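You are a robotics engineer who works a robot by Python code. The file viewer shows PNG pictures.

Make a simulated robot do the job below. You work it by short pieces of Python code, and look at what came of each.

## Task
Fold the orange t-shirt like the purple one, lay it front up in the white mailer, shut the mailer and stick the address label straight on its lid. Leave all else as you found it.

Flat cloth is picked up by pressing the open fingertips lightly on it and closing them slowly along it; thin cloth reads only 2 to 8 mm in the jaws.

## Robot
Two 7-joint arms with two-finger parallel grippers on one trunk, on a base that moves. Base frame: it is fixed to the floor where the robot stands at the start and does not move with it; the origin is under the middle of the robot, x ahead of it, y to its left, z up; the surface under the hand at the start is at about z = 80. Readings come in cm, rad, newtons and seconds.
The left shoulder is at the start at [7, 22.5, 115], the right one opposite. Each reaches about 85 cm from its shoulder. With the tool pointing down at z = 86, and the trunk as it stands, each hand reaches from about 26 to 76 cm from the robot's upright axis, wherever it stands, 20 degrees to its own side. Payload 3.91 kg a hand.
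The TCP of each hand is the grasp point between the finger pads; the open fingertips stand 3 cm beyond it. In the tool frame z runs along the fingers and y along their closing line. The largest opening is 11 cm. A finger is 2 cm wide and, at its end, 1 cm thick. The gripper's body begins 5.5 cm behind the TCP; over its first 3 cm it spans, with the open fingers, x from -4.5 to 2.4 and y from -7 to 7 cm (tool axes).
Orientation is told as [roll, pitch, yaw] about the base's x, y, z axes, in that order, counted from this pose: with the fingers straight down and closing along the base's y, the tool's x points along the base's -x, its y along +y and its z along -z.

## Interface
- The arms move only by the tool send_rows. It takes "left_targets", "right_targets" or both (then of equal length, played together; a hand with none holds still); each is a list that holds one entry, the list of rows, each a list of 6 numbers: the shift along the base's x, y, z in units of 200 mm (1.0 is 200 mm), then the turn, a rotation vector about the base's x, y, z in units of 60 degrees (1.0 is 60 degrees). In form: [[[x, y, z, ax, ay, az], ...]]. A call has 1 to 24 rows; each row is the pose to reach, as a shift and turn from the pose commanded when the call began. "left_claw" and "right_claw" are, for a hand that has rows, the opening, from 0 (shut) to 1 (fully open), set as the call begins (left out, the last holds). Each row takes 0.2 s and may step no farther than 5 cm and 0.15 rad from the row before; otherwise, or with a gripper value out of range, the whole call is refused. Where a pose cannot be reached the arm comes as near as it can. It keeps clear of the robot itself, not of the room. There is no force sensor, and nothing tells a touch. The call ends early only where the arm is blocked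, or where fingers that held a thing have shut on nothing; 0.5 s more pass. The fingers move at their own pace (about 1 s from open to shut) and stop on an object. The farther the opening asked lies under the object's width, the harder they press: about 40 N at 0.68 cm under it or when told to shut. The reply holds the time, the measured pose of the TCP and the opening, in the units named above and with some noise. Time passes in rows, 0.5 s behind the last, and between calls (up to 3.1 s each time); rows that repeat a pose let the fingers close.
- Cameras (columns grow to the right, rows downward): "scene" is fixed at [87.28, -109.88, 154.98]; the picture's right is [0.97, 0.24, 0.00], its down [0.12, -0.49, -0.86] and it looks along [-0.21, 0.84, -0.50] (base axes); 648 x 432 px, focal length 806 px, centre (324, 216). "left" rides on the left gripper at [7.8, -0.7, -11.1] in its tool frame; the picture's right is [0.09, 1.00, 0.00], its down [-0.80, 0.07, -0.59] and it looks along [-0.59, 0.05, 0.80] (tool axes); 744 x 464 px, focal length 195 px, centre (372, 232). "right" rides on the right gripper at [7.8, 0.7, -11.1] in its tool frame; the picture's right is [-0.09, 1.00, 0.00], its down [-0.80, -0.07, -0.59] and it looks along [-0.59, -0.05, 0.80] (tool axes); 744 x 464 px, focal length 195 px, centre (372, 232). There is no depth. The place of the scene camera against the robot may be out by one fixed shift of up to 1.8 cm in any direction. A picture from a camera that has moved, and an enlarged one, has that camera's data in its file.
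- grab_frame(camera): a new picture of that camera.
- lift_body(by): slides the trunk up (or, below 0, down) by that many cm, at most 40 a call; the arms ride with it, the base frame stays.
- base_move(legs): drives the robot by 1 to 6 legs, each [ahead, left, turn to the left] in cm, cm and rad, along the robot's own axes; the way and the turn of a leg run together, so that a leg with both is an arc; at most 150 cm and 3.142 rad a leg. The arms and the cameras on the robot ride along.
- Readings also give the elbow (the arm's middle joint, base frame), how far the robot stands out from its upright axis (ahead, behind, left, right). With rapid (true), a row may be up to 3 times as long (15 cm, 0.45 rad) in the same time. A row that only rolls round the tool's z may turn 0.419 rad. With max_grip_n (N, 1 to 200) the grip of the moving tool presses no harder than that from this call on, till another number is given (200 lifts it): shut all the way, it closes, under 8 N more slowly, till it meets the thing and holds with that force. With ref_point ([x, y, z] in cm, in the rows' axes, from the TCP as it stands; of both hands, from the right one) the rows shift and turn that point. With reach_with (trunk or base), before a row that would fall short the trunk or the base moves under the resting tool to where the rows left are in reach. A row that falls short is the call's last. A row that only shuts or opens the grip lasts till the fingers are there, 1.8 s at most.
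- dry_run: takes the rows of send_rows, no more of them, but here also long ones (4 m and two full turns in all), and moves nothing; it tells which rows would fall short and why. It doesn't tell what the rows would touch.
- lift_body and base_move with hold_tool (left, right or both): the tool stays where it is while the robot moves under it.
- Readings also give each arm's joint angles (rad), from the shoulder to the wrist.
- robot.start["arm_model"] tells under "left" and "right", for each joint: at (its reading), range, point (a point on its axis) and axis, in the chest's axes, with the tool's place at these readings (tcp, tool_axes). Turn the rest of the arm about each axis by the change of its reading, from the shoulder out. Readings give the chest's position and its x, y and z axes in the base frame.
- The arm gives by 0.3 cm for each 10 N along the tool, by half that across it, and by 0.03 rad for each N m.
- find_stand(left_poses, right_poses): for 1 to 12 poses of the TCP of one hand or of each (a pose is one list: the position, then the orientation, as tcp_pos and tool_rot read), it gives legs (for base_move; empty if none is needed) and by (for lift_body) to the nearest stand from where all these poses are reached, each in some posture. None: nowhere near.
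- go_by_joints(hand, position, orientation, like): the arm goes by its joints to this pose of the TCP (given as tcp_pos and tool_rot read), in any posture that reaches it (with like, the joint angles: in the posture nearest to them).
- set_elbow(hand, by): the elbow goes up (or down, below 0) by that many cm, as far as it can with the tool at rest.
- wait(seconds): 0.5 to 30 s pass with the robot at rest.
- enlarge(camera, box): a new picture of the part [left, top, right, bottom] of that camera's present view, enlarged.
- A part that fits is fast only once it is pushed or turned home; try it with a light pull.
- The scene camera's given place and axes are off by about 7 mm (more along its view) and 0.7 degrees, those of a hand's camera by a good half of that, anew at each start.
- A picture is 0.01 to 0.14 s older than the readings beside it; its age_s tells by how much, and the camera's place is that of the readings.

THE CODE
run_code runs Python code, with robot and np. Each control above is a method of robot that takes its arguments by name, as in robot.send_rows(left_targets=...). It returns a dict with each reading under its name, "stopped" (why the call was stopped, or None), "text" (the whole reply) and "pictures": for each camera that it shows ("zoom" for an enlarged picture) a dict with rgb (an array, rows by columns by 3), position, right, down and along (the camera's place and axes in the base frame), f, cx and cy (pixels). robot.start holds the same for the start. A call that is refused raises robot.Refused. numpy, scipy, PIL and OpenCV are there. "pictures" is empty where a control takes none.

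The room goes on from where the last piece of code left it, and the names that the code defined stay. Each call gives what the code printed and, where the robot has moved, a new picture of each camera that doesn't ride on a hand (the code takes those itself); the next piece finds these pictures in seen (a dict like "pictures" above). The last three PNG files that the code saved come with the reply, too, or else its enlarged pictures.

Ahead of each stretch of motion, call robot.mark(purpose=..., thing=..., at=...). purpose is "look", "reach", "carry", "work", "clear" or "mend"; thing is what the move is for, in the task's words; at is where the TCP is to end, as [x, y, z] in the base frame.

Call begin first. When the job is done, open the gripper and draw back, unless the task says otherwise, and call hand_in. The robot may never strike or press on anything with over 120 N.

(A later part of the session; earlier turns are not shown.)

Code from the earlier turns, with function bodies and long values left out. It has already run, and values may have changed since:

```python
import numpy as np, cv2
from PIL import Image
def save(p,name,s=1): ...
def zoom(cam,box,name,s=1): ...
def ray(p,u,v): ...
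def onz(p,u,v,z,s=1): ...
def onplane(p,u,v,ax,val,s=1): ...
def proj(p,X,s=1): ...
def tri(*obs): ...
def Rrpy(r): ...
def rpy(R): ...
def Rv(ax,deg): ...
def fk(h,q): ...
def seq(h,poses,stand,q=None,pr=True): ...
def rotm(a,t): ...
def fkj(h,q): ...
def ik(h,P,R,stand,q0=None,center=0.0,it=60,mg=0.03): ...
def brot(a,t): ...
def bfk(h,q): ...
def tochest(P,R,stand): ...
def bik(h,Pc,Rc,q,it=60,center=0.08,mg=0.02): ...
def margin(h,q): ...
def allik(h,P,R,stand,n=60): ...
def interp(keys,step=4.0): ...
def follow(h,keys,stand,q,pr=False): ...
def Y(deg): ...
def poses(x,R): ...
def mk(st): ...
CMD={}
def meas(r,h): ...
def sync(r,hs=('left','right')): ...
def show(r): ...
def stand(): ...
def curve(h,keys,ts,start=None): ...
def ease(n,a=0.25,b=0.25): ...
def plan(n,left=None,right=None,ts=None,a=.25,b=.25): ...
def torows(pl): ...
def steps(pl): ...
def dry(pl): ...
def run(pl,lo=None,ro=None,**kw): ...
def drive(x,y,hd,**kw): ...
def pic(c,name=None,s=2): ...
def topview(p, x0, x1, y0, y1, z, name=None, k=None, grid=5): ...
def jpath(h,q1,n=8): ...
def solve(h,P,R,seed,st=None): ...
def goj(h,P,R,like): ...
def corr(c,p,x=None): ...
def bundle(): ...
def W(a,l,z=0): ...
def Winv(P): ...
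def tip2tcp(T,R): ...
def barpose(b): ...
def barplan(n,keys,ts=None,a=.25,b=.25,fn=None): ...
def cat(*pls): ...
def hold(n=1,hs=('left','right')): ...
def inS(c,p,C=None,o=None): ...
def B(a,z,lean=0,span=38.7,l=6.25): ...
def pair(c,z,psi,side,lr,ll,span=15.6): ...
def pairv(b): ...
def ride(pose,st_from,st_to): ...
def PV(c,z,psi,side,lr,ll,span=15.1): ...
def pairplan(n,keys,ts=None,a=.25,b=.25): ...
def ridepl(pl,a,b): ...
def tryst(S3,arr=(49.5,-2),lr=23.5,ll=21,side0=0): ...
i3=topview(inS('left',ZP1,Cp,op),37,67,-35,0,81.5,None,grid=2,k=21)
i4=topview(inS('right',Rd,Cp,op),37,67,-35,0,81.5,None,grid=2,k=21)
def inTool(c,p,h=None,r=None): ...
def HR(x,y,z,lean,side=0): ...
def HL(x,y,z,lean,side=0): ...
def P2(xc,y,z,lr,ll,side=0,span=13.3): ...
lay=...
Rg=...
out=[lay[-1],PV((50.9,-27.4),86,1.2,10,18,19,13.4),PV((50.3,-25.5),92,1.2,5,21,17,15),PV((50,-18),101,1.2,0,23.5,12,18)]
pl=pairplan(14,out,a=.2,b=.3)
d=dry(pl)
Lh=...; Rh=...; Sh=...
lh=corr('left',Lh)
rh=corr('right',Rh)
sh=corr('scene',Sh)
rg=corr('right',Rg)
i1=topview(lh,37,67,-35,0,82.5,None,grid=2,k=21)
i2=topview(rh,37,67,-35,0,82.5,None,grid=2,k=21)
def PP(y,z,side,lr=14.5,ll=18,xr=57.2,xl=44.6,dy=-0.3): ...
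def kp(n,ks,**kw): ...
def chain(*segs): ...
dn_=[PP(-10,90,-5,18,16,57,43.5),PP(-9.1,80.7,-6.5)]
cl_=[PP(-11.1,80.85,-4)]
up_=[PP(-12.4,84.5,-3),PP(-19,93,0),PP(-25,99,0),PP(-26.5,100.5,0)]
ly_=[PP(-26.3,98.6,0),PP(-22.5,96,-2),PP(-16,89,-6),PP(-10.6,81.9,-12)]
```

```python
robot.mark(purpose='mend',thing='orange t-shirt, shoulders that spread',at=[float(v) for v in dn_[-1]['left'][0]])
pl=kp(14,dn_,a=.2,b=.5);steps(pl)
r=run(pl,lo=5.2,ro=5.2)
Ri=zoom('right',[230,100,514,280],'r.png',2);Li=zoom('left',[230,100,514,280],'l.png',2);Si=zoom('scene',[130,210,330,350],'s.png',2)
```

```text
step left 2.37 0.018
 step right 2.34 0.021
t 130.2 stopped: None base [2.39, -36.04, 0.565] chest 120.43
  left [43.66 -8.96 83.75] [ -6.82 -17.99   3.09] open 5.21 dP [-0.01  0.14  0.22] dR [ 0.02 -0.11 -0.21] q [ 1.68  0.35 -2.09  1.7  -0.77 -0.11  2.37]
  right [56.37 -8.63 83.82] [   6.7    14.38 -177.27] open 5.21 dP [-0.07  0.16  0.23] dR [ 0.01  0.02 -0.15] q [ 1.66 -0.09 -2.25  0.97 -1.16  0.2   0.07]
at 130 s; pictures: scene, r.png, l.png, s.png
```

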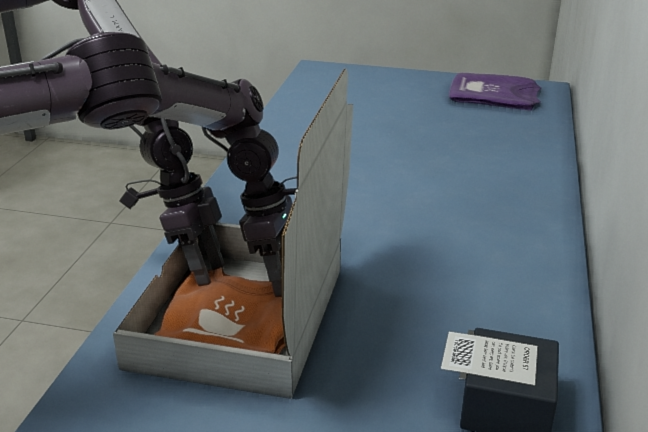

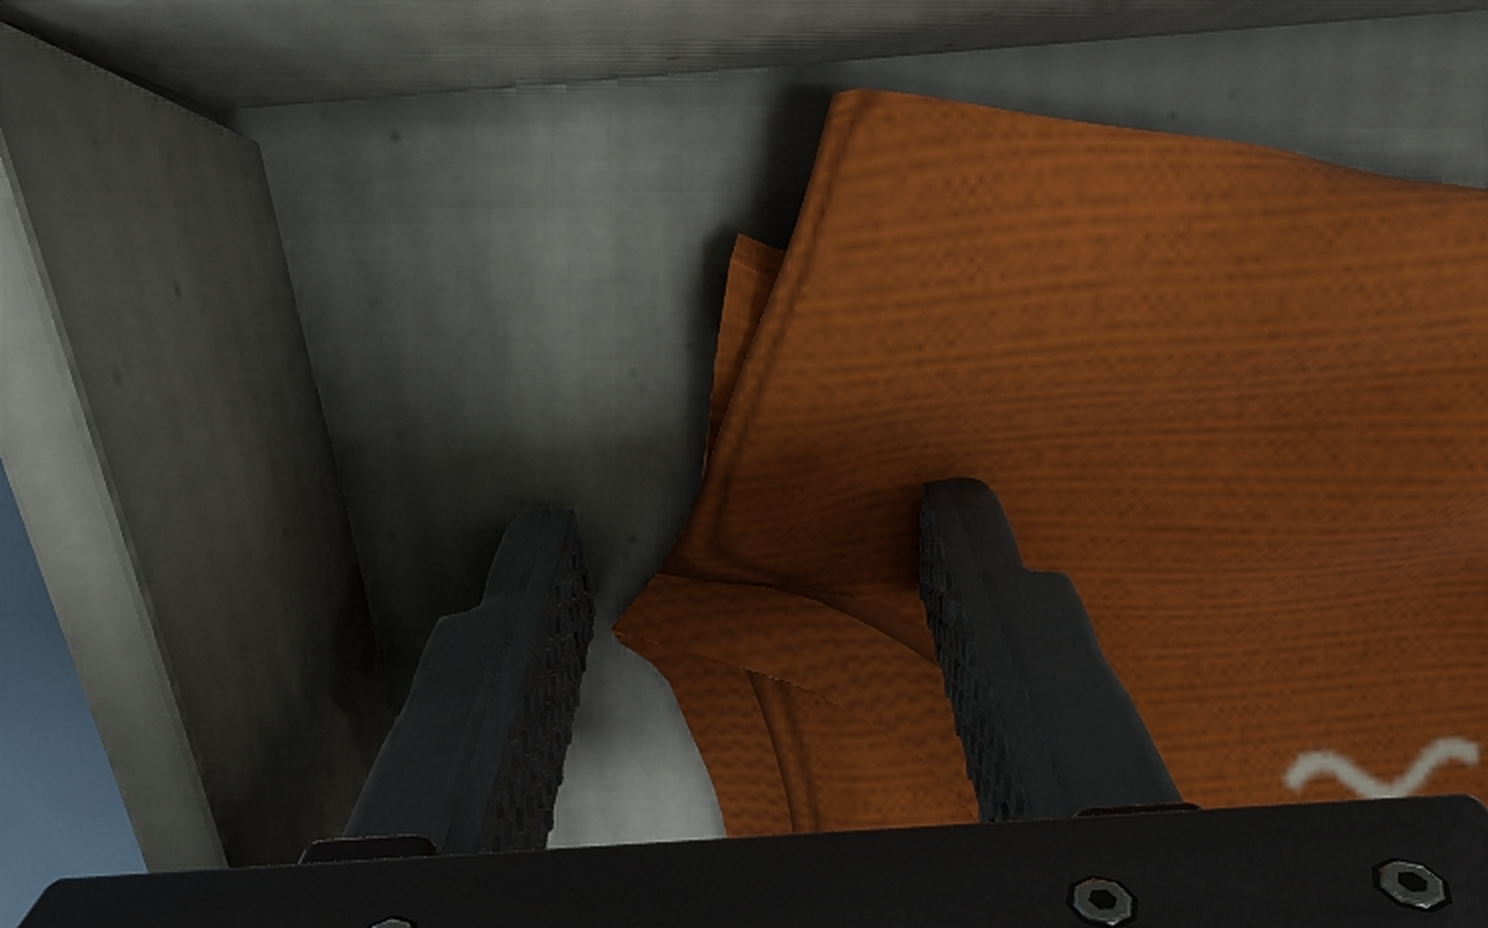

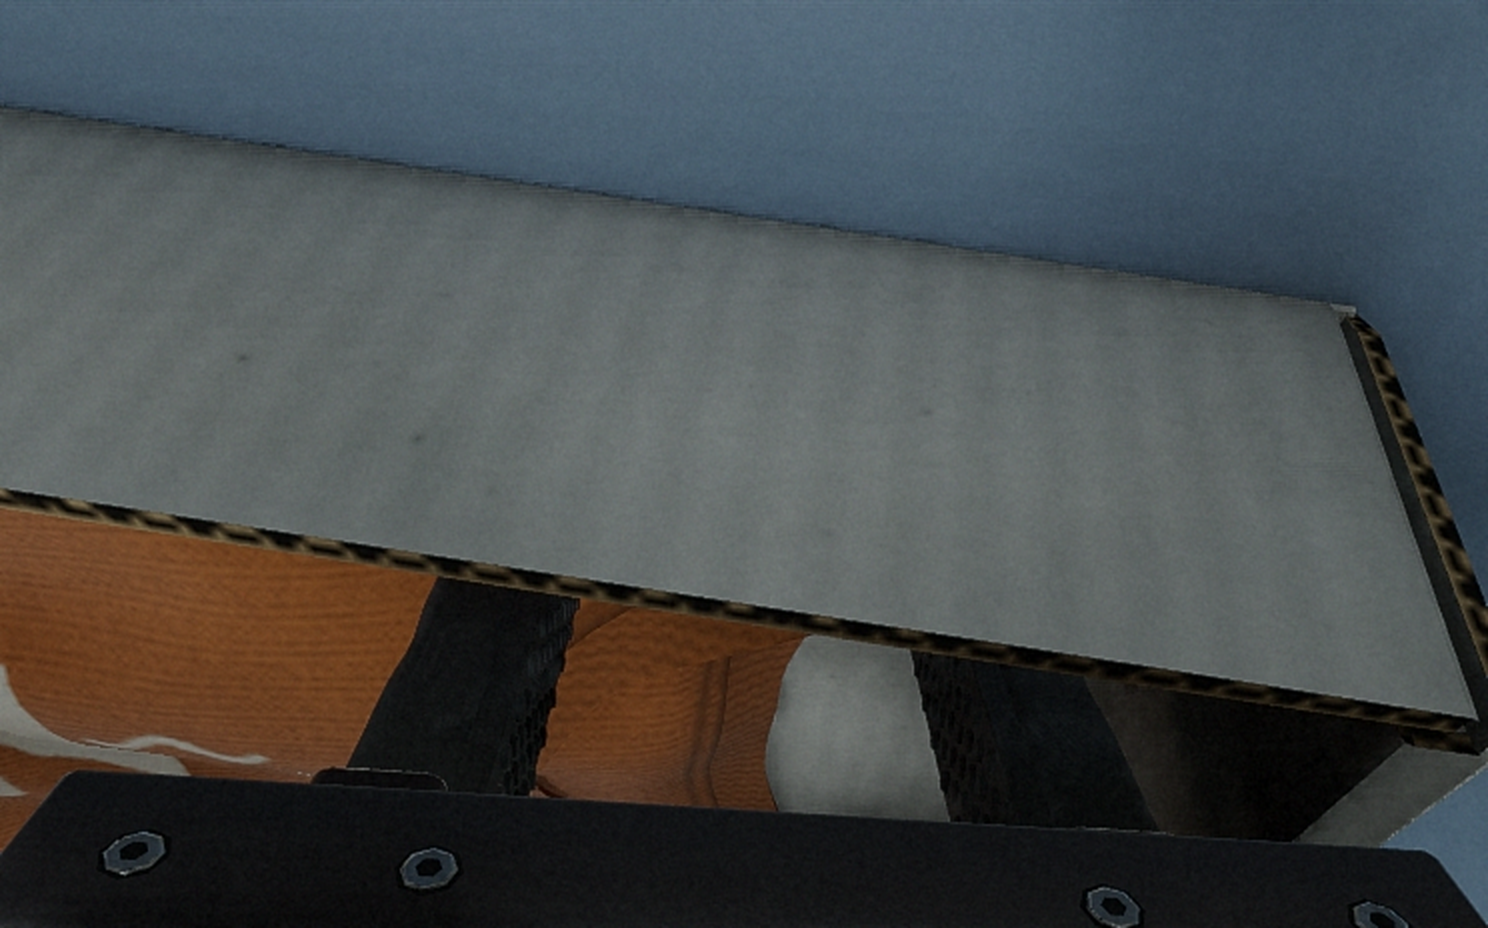

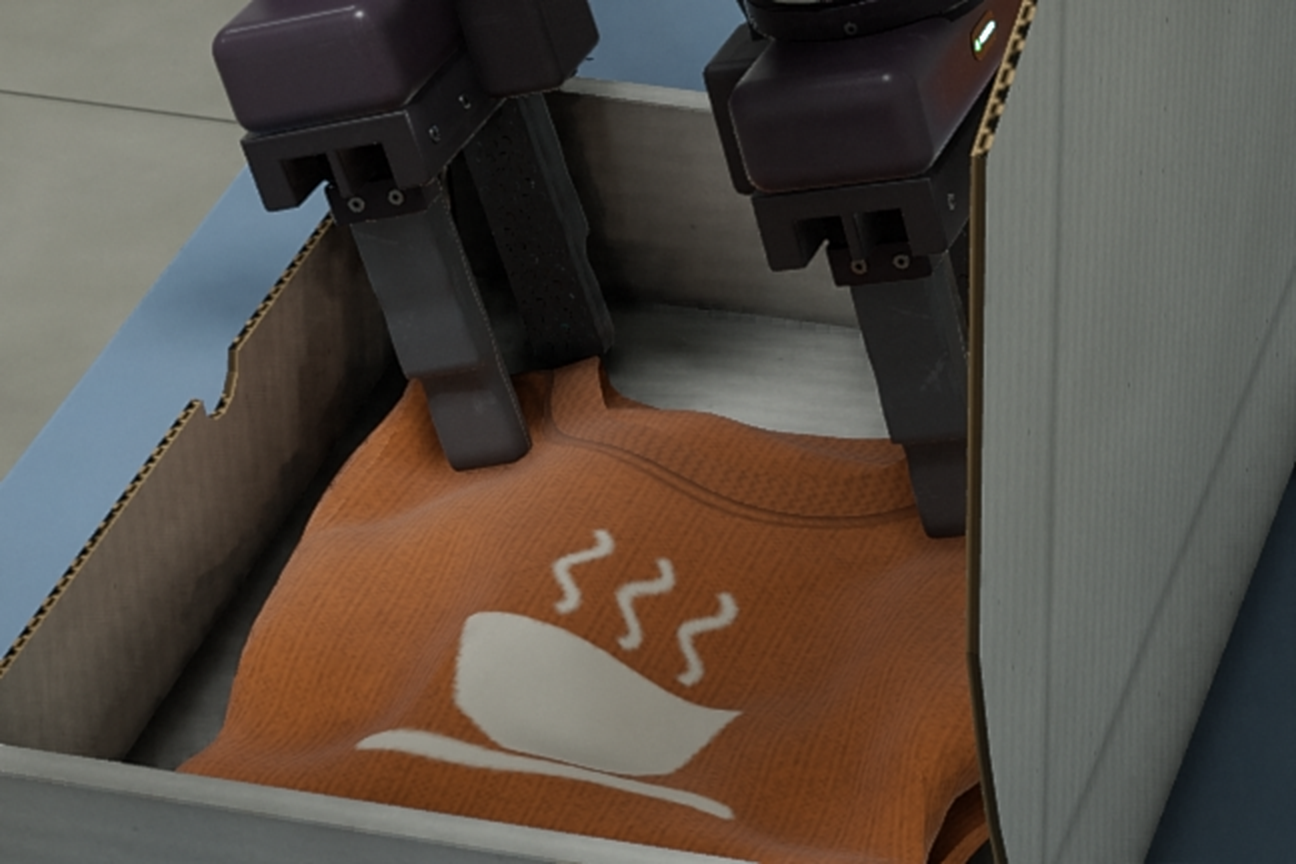

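```python
import inspect
print(CMD)
print(stand())
print(cl_,up_,ly_)
```

```text
{'left': (array([43.67, -9.1 , 83.53]), array([[-0.95, -0.02,  0.31],
       [-0.05,  0.99, -0.1 ],
       [-0.31, -0.11, -0.94]])), 'right': (array([56.44, -8.79, 83.59]), array([[ 0.97,  0.02,  0.25],
       [ 0.05, -0.99, -0.1 ],
       [ 0.25,  0.11, -0.96]]))}
(2.39, -36.04, 32.37211542489151, 120.43)
[{'right': (array([ 56.49, -10.91,  83.75]), array([[ 0.97,  0.02,  0.25],
       [ 0.04, -1.  , -0.06],
       [ 0.25,  0.07, -0.97]])), 'left': (array([ 43.71, -11.22,  83.7 ]), array([[-0.95, -0.02,  0.31],
       [-0.04,  1.  , -0.06],
       [-0.31, -0.07, -0.95]]))}] [{'right': (array([ 56.52, -12.26,  87.4 ]), array([[ 0.97,  0.02,  0.25],
       [ 0.03, -1.  , -0.05],
       [ 0.25,  0.05, -0.97]])), 'left': (array([ 43.74, -12.57,  87.35]), array([[-0.95, -0.02,  0.31],
       [-0.04,  1.  , -0.04],
       [-0.31, -0.05, -0.95]]))}, {'right': (array([ 56.66, -19.02,  95.9 ]), array([[ 0.97,  0.02,  0.25],
       [ 0.02, -1.  ,  0.01],
       [ 0.25, -0.  , -0.97]])), 'left': (array([ 43.88, -19.32,  95.85]), array([[-0.95, -0.02,  0.31],
       [-0.02,  1.  ,  0.01],
       [-0.31,  0.  , -0.95]]))}, {'right': (array([ 56.79, -25.02, 101.9 ]), array([[ 0.97,  0.02,  0.25],
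       [ 0.02, -1.  ,  0.01],
       [ 0.25, -0.  , -0.97]])), 'left': (array([ 44.01, -25.32, 101.85]), array([[-0.95, -0.02,  0.31],
       [-0.02,  1.  ,  0.01],
       [-0.31,  0.  , -0.95]]))}, {'right': (array([ 56.82, -26.52, 103.4 ]), array([[ 0.97,  0.02,  0.25],
       [ 0.02, -1.  ,  0.01],
       [ 0.25, -0.  , -0.97]])), 'left': (array([ 44.04, -26.82, 103.35]), array([[-0.95, -0.02,  0.31],
       [-0.02,  1.  ,  0.01],
       [-0.31,  0.  , -0.95]]))}] [{'right': (array([ 56.81, -26.32, 101.5 ]), array([[ 0.97,  0.02,  0.25],
       [ 0.02, -1.  ,  0.01],
       [ 0.25, -0.  , -0.97]])), 'left': (array([ 44.04, -26.62, 101.45]), array([[-0.95, -0.02,  0.31],
       [-0.02,  1.  ,  0.01],
       [-0.31,  0.  , -0.95]]))}, {'right': (array([ 56.73, -22.41,  98.9 ]), array([[ 0.97,  0.02,  0.25],
       [ 0.03, -1.  , -0.03],
       [ 0.25,  0.03, -0.97]])), 'left': (array([ 43.95, -22.72,  98.85]), array([[-0.95, -0.02,  0.31],
       [-0.03,  1.  , -0.03],
       [-0.31, -0.03, -0.95]]))}, {'right': (array([ 56.59, -15.71,  91.89]), array([[ 0.97,  0.02,  0.25],
       [ 0.05, -0.99, -0.1 ],
       [ 0.25,  0.1 , -0.96]])), 'left': (array([ 43.81, -16.02,  91.84]), array([[-0.95, -0.02,  0.31],
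       [-0.05,  0.99, -0.09],
       [-0.31, -0.1 , -0.95]]))}, {'right': (array([ 56.47, -10.01,  84.74]), array([[ 0.97,  0.02,  0.25],
       [ 0.07, -0.98, -0.2 ],
       [ 0.24,  0.21, -0.95]])), 'left': (array([ 43.69, -10.33,  84.69]), array([[-0.95, -0.02,  0.31],
       [-0.08,  0.98, -0.19],
       [-0.3 , -0.21, -0.93]]))}]
at 130 s; pictures: none, as the robot has not moved
```

```python
a=pic('left','l.png');b=pic('right','r.png');c=zoom('scene',[100,200,330,390],'s.png',2)
```

```text
at 130 s; pictures: l.png, r.png, s.png
```

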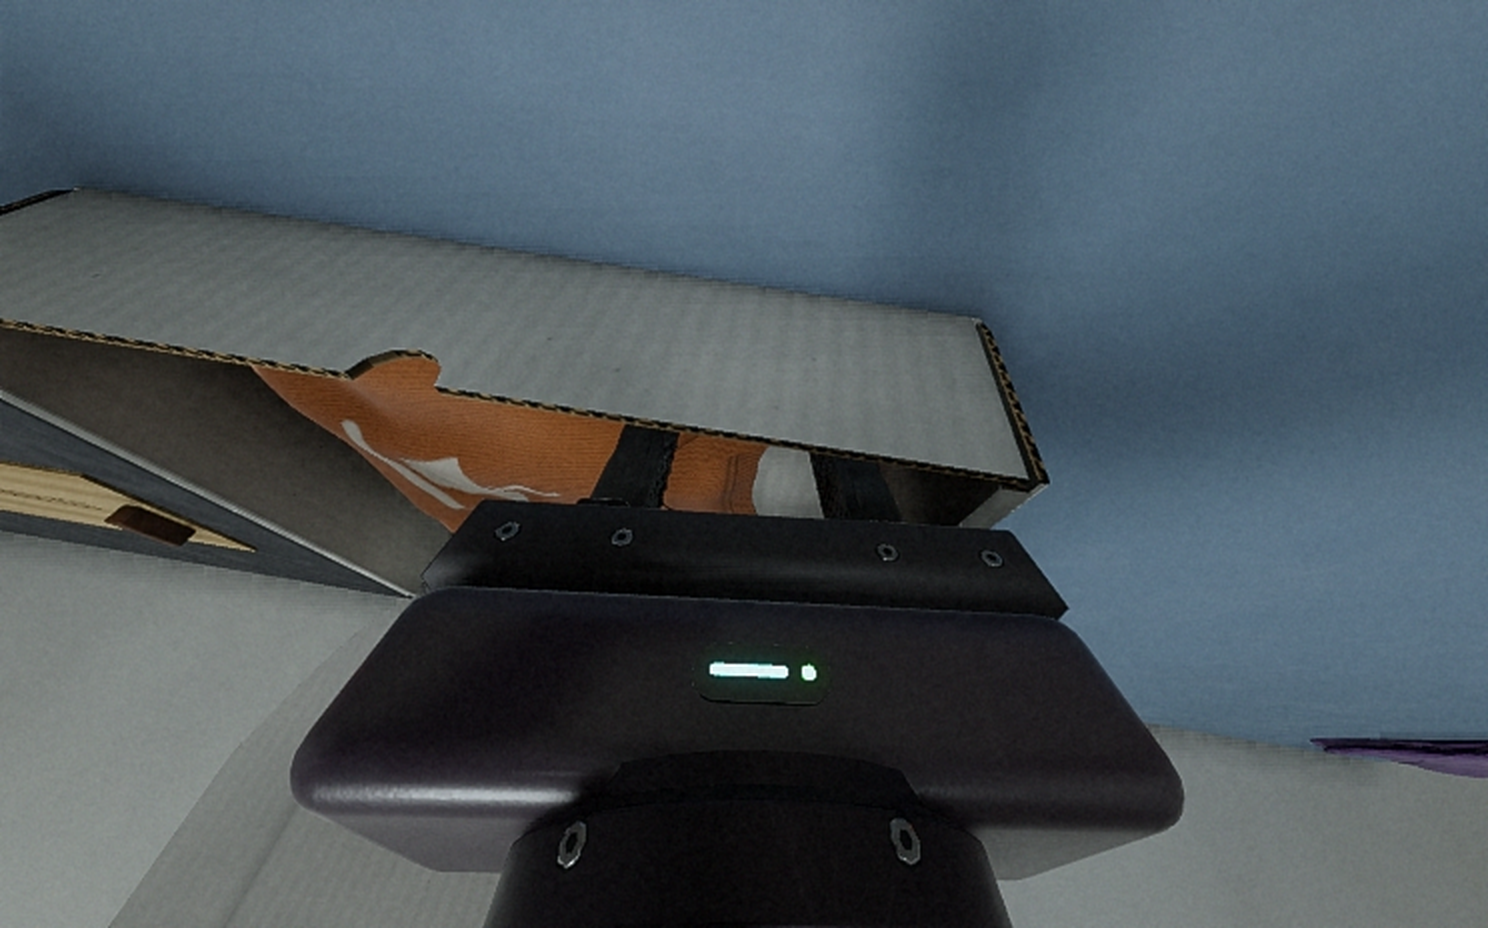

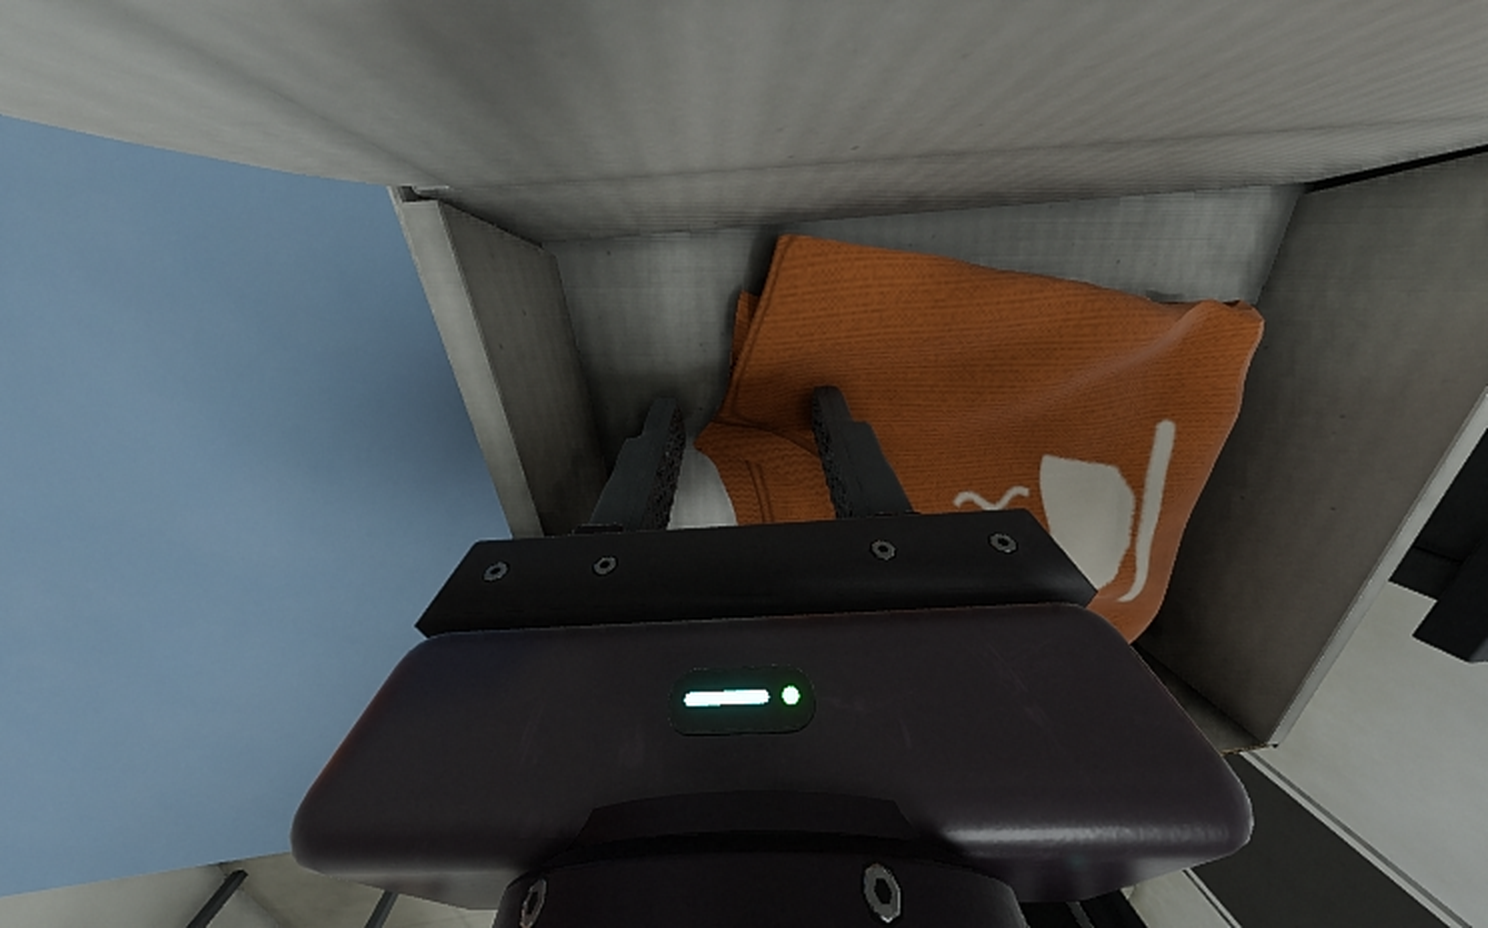

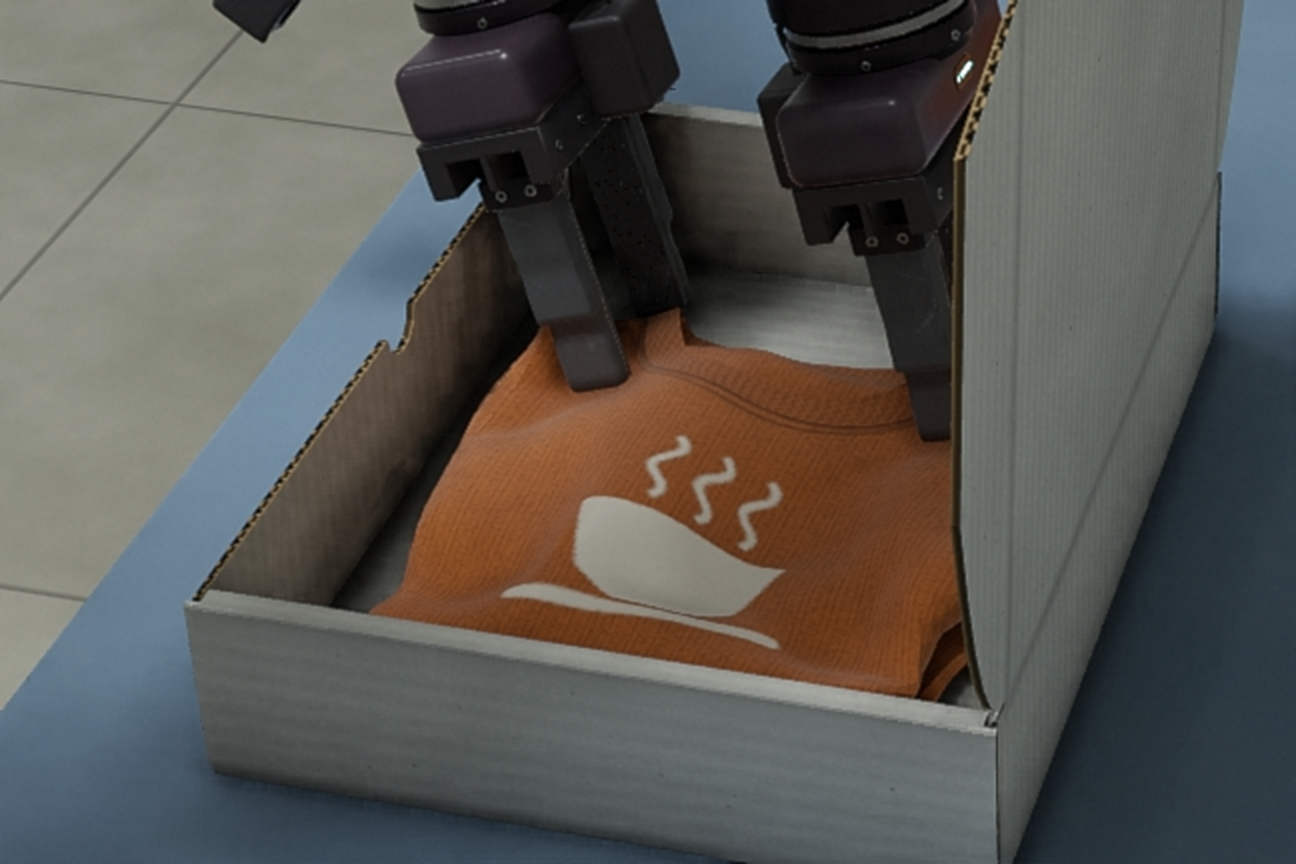

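```python
robot.mark(purpose='mend',thing='orange t-shirt',at=[float(v) for v in cl_[-1]['right'][0]])
r=run(kp(9,cl_,a=.2,b=.2),lo=0,ro=0,max_grip_n=25)
a=zoom('left',[250,160,510,300],'l.png');b=zoom('right',[250,100,560,300],'r.png');c=zoom('scene',[100,200,330,390],'s.png',2)
```

```text
t 132.4 stopped: None base [2.39, -36.03, 0.565] chest 120.43
  left [ 43.65 -11.05  83.87] [ -4.41 -18.22   2.52] open 0.24 dP [-0.06  0.17  0.17] dR [-0.18 -0.27 -0.04] q [ 1.67  0.28 -2.07  1.71 -0.83 -0.17  2.43]
  right [ 56.37 -10.69  83.99] [   4.01   14.5  -177.67] open 0.53 dP [-0.12  0.22  0.24] dR [ 0.12 -0.03  0.12] q [ 1.7   0.04 -2.22  1.16 -1.11  0.12  0.12]
at 133 s; pictures: scene, l.png, r.png, s.png
```

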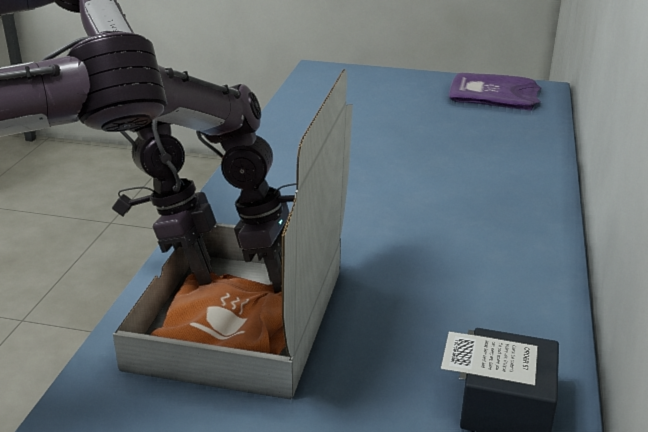

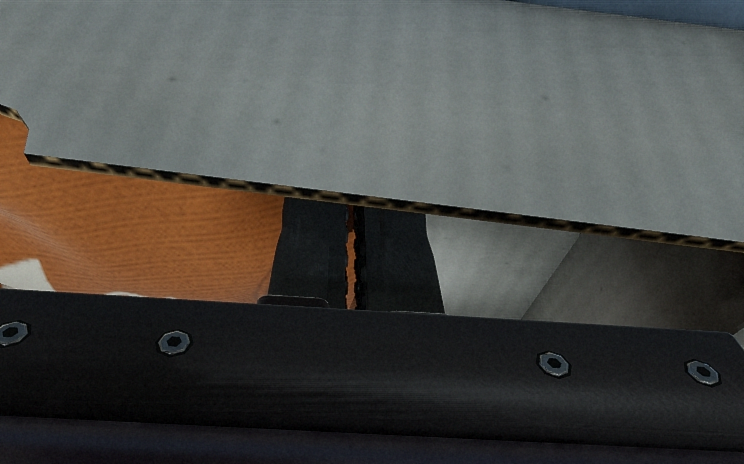

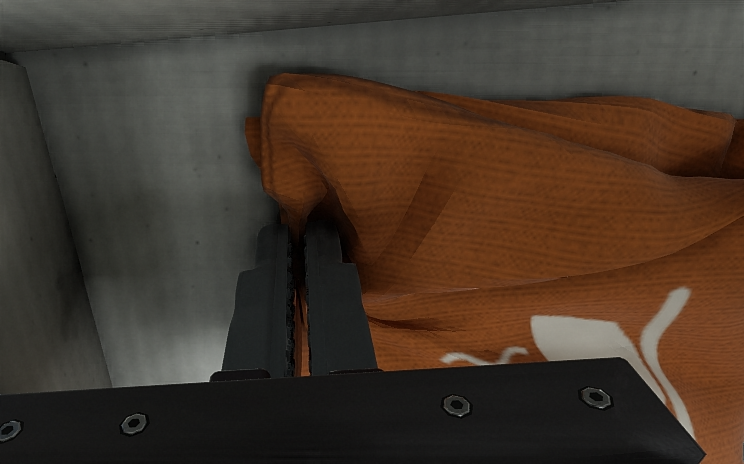

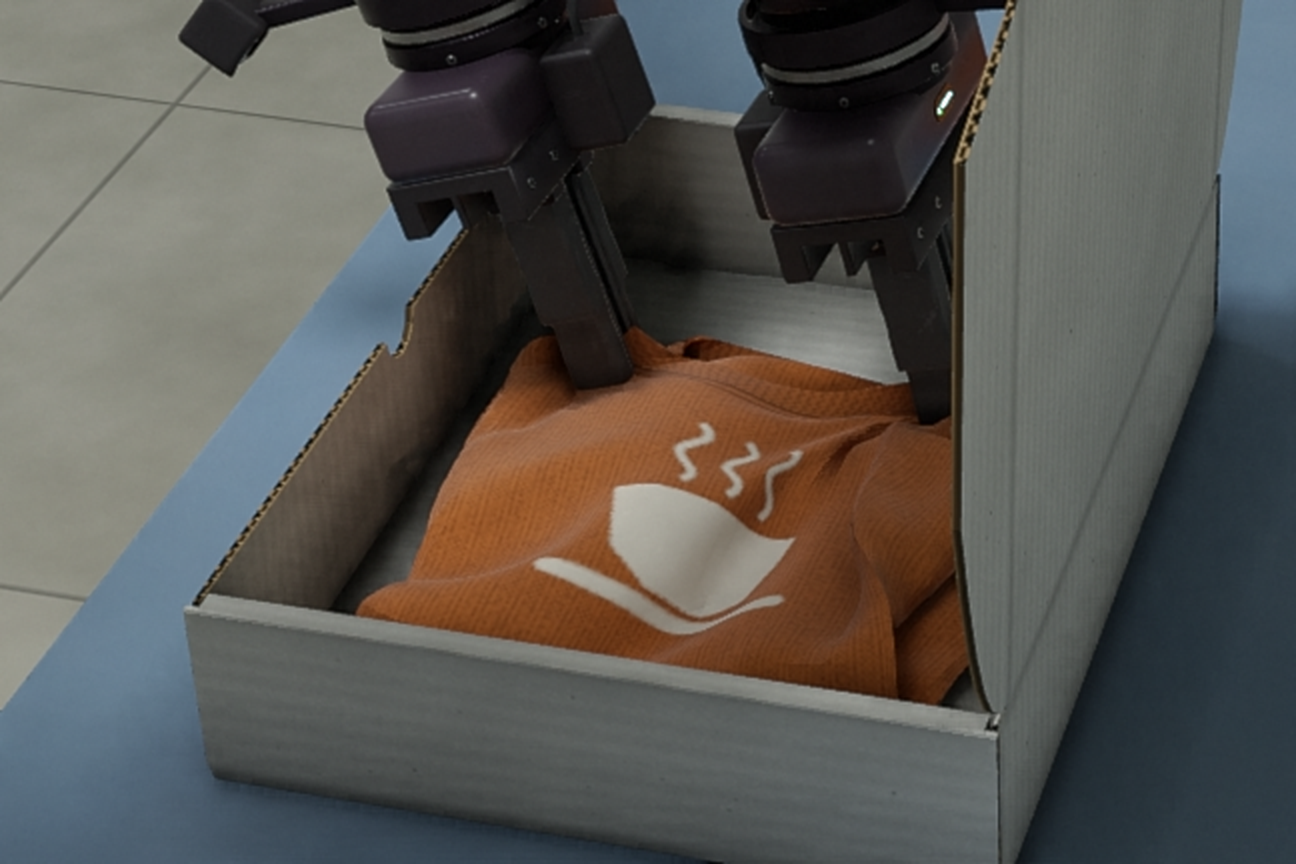

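```python
robot.mark(purpose='mend',thing='orange t-shirt',at=[float(v) for v in up_[1]['right'][0]])
r=run(kp(9,up_[:2],a=.3,b=.3))
a=pic('left','l.png');b=pic('right','r.png');c=zoom('scene',[100,170,330,390],'s.png',2)
```

```text
t 135.4 stopped: None base [2.39, -36.03, 0.565] chest 120.54
  left [ 43.91 -19.25  95.89] [ -0.11 -17.88   1.03] open 0.24 dP [0.03 0.07 0.04] dR [-0.11  0.12 -0.2 ] q [ 1.88  0.09 -1.85  1.79 -1.13 -0.04  2.72]
  right [ 56.62 -19.    95.93] [   0.11   14.38 -178.71] open 0.45 dP [-0.04  0.02  0.03] dR [-0.11  0.12  0.07] q [ 1.99  0.44 -2.11  1.66 -1.23  0.09  0.15]
at 136 s; pictures: scene, l.png, r.png, s.png
```

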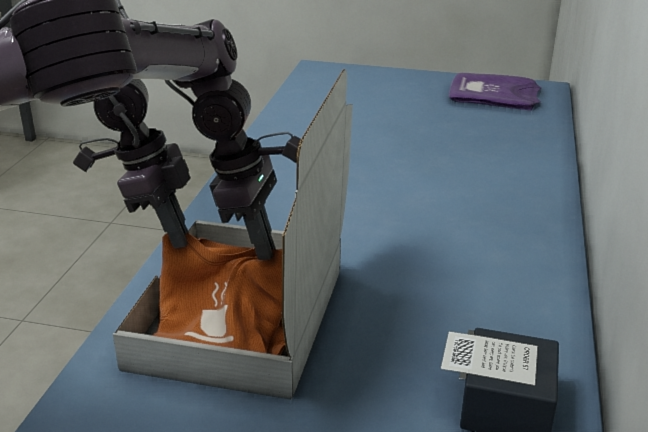

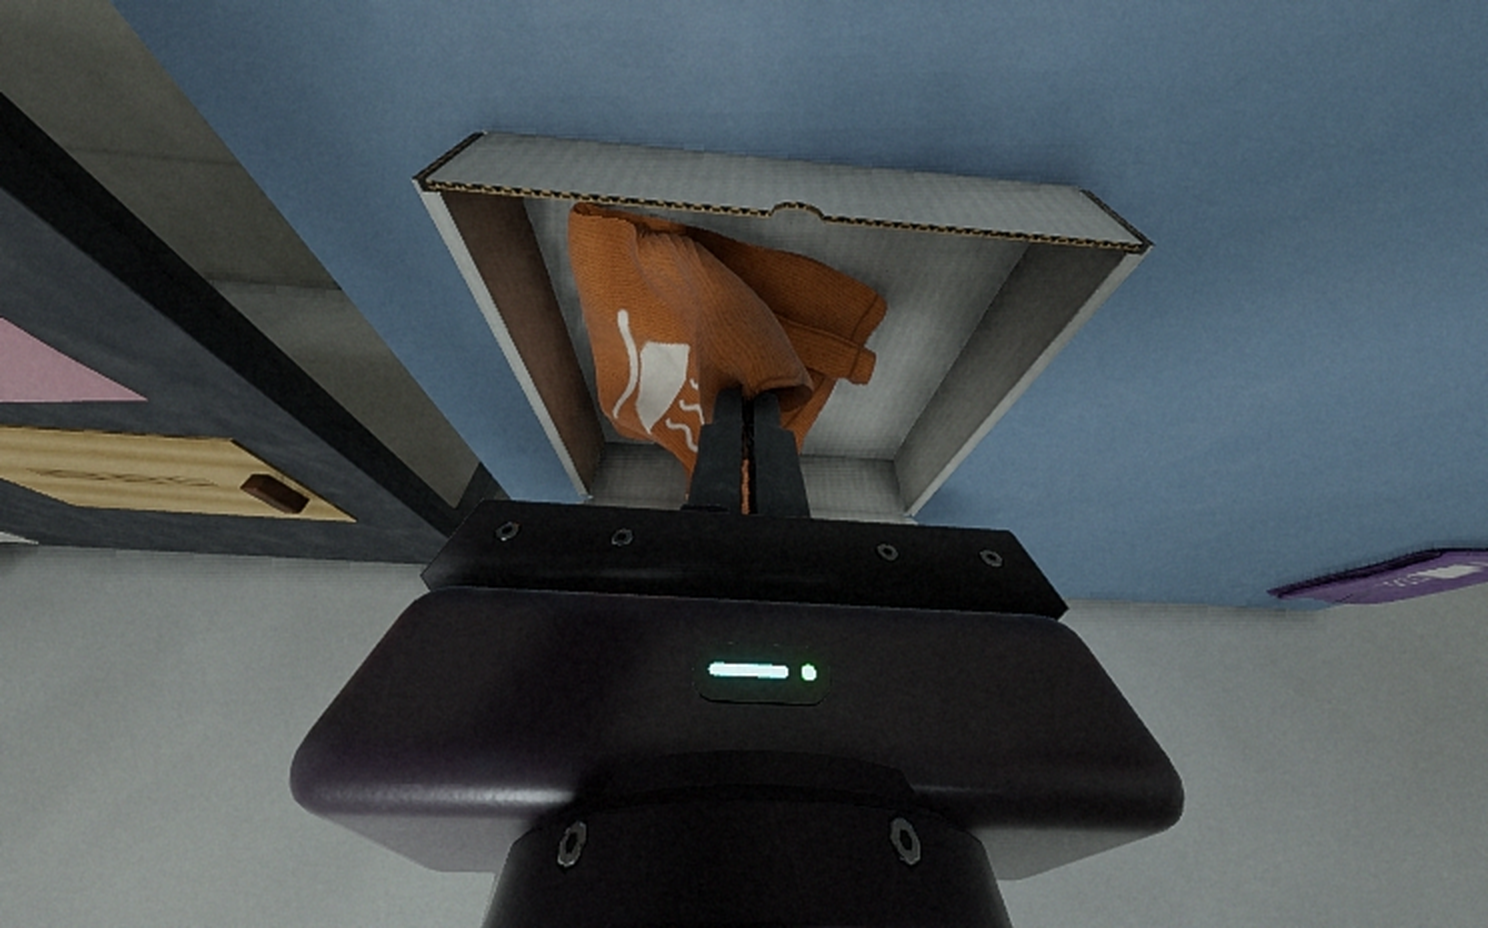

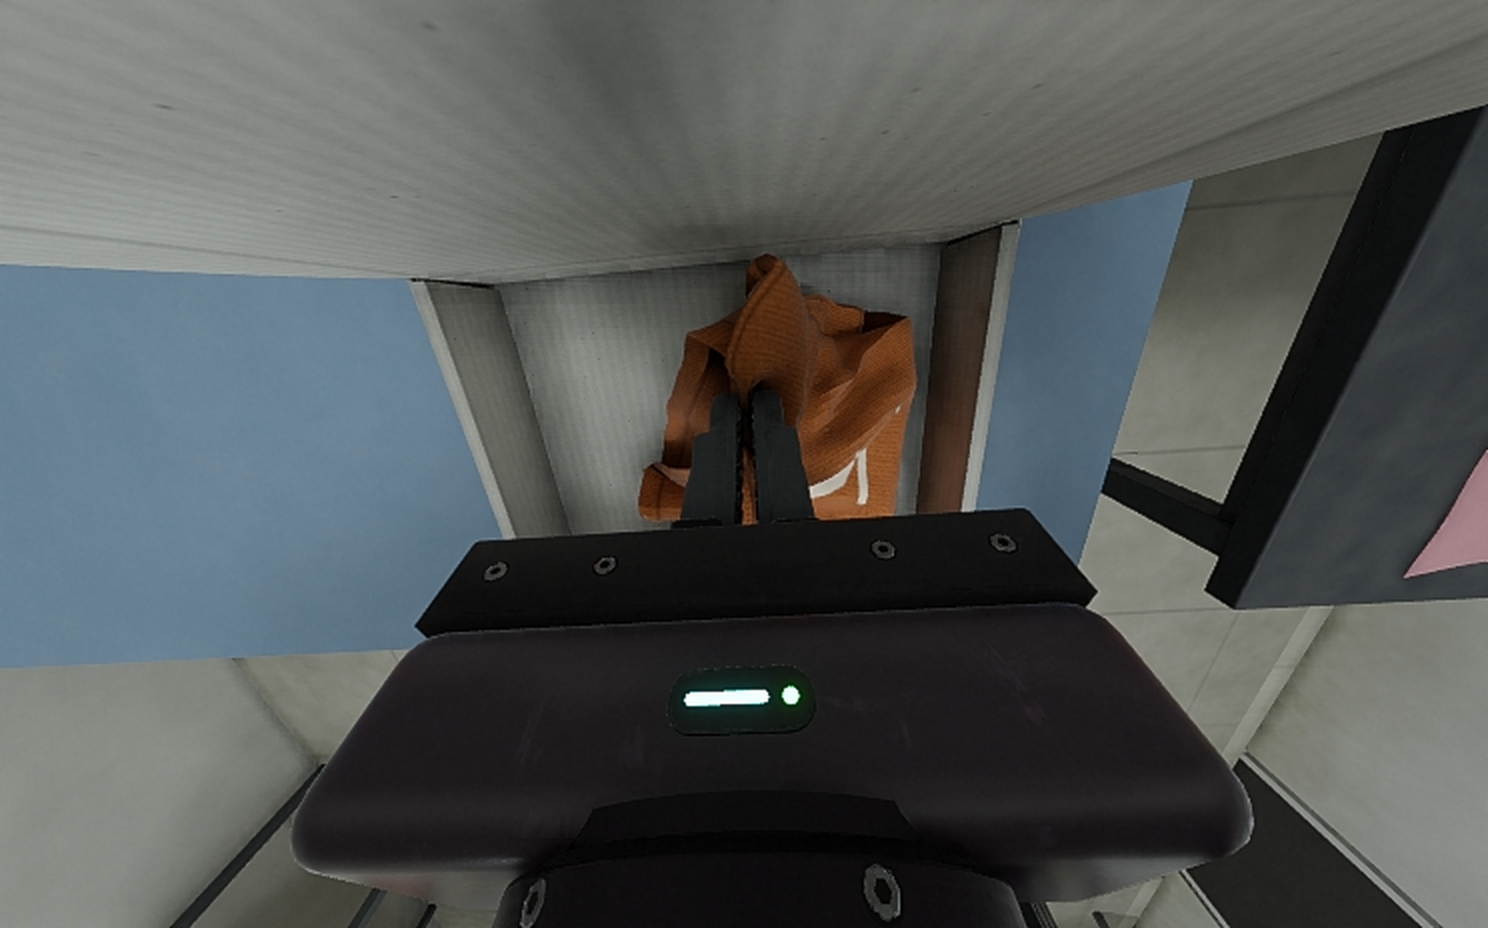

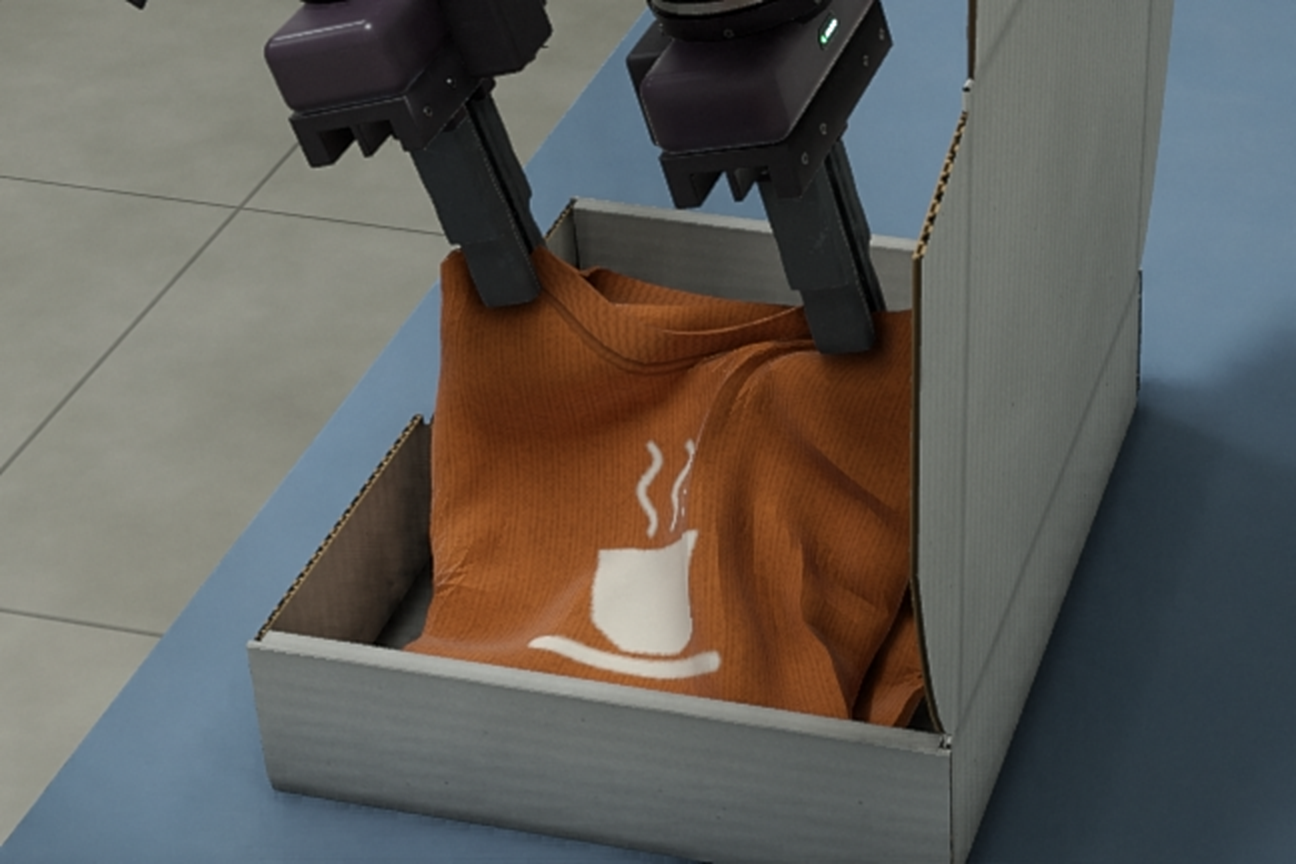

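```python
La=zoom('left',[260,80,470,260],'l.png',2);Ra=zoom('right',[290,105,490,275],'r.png',2)
print(La['rgb'].shape,Ra['rgb'].shape)
ta=topview(La,37,67,-35,0,80.8,k=21);tb=topview(Ra,37,67,-35,0,80.8,k=21)
Image.fromarray(np.hstack([ta,tb])).save('t.png')
```

```text
(464, 744, 3) (464, 744, 3)
at 136 s; pictures: l.png, r.png, t.png
```

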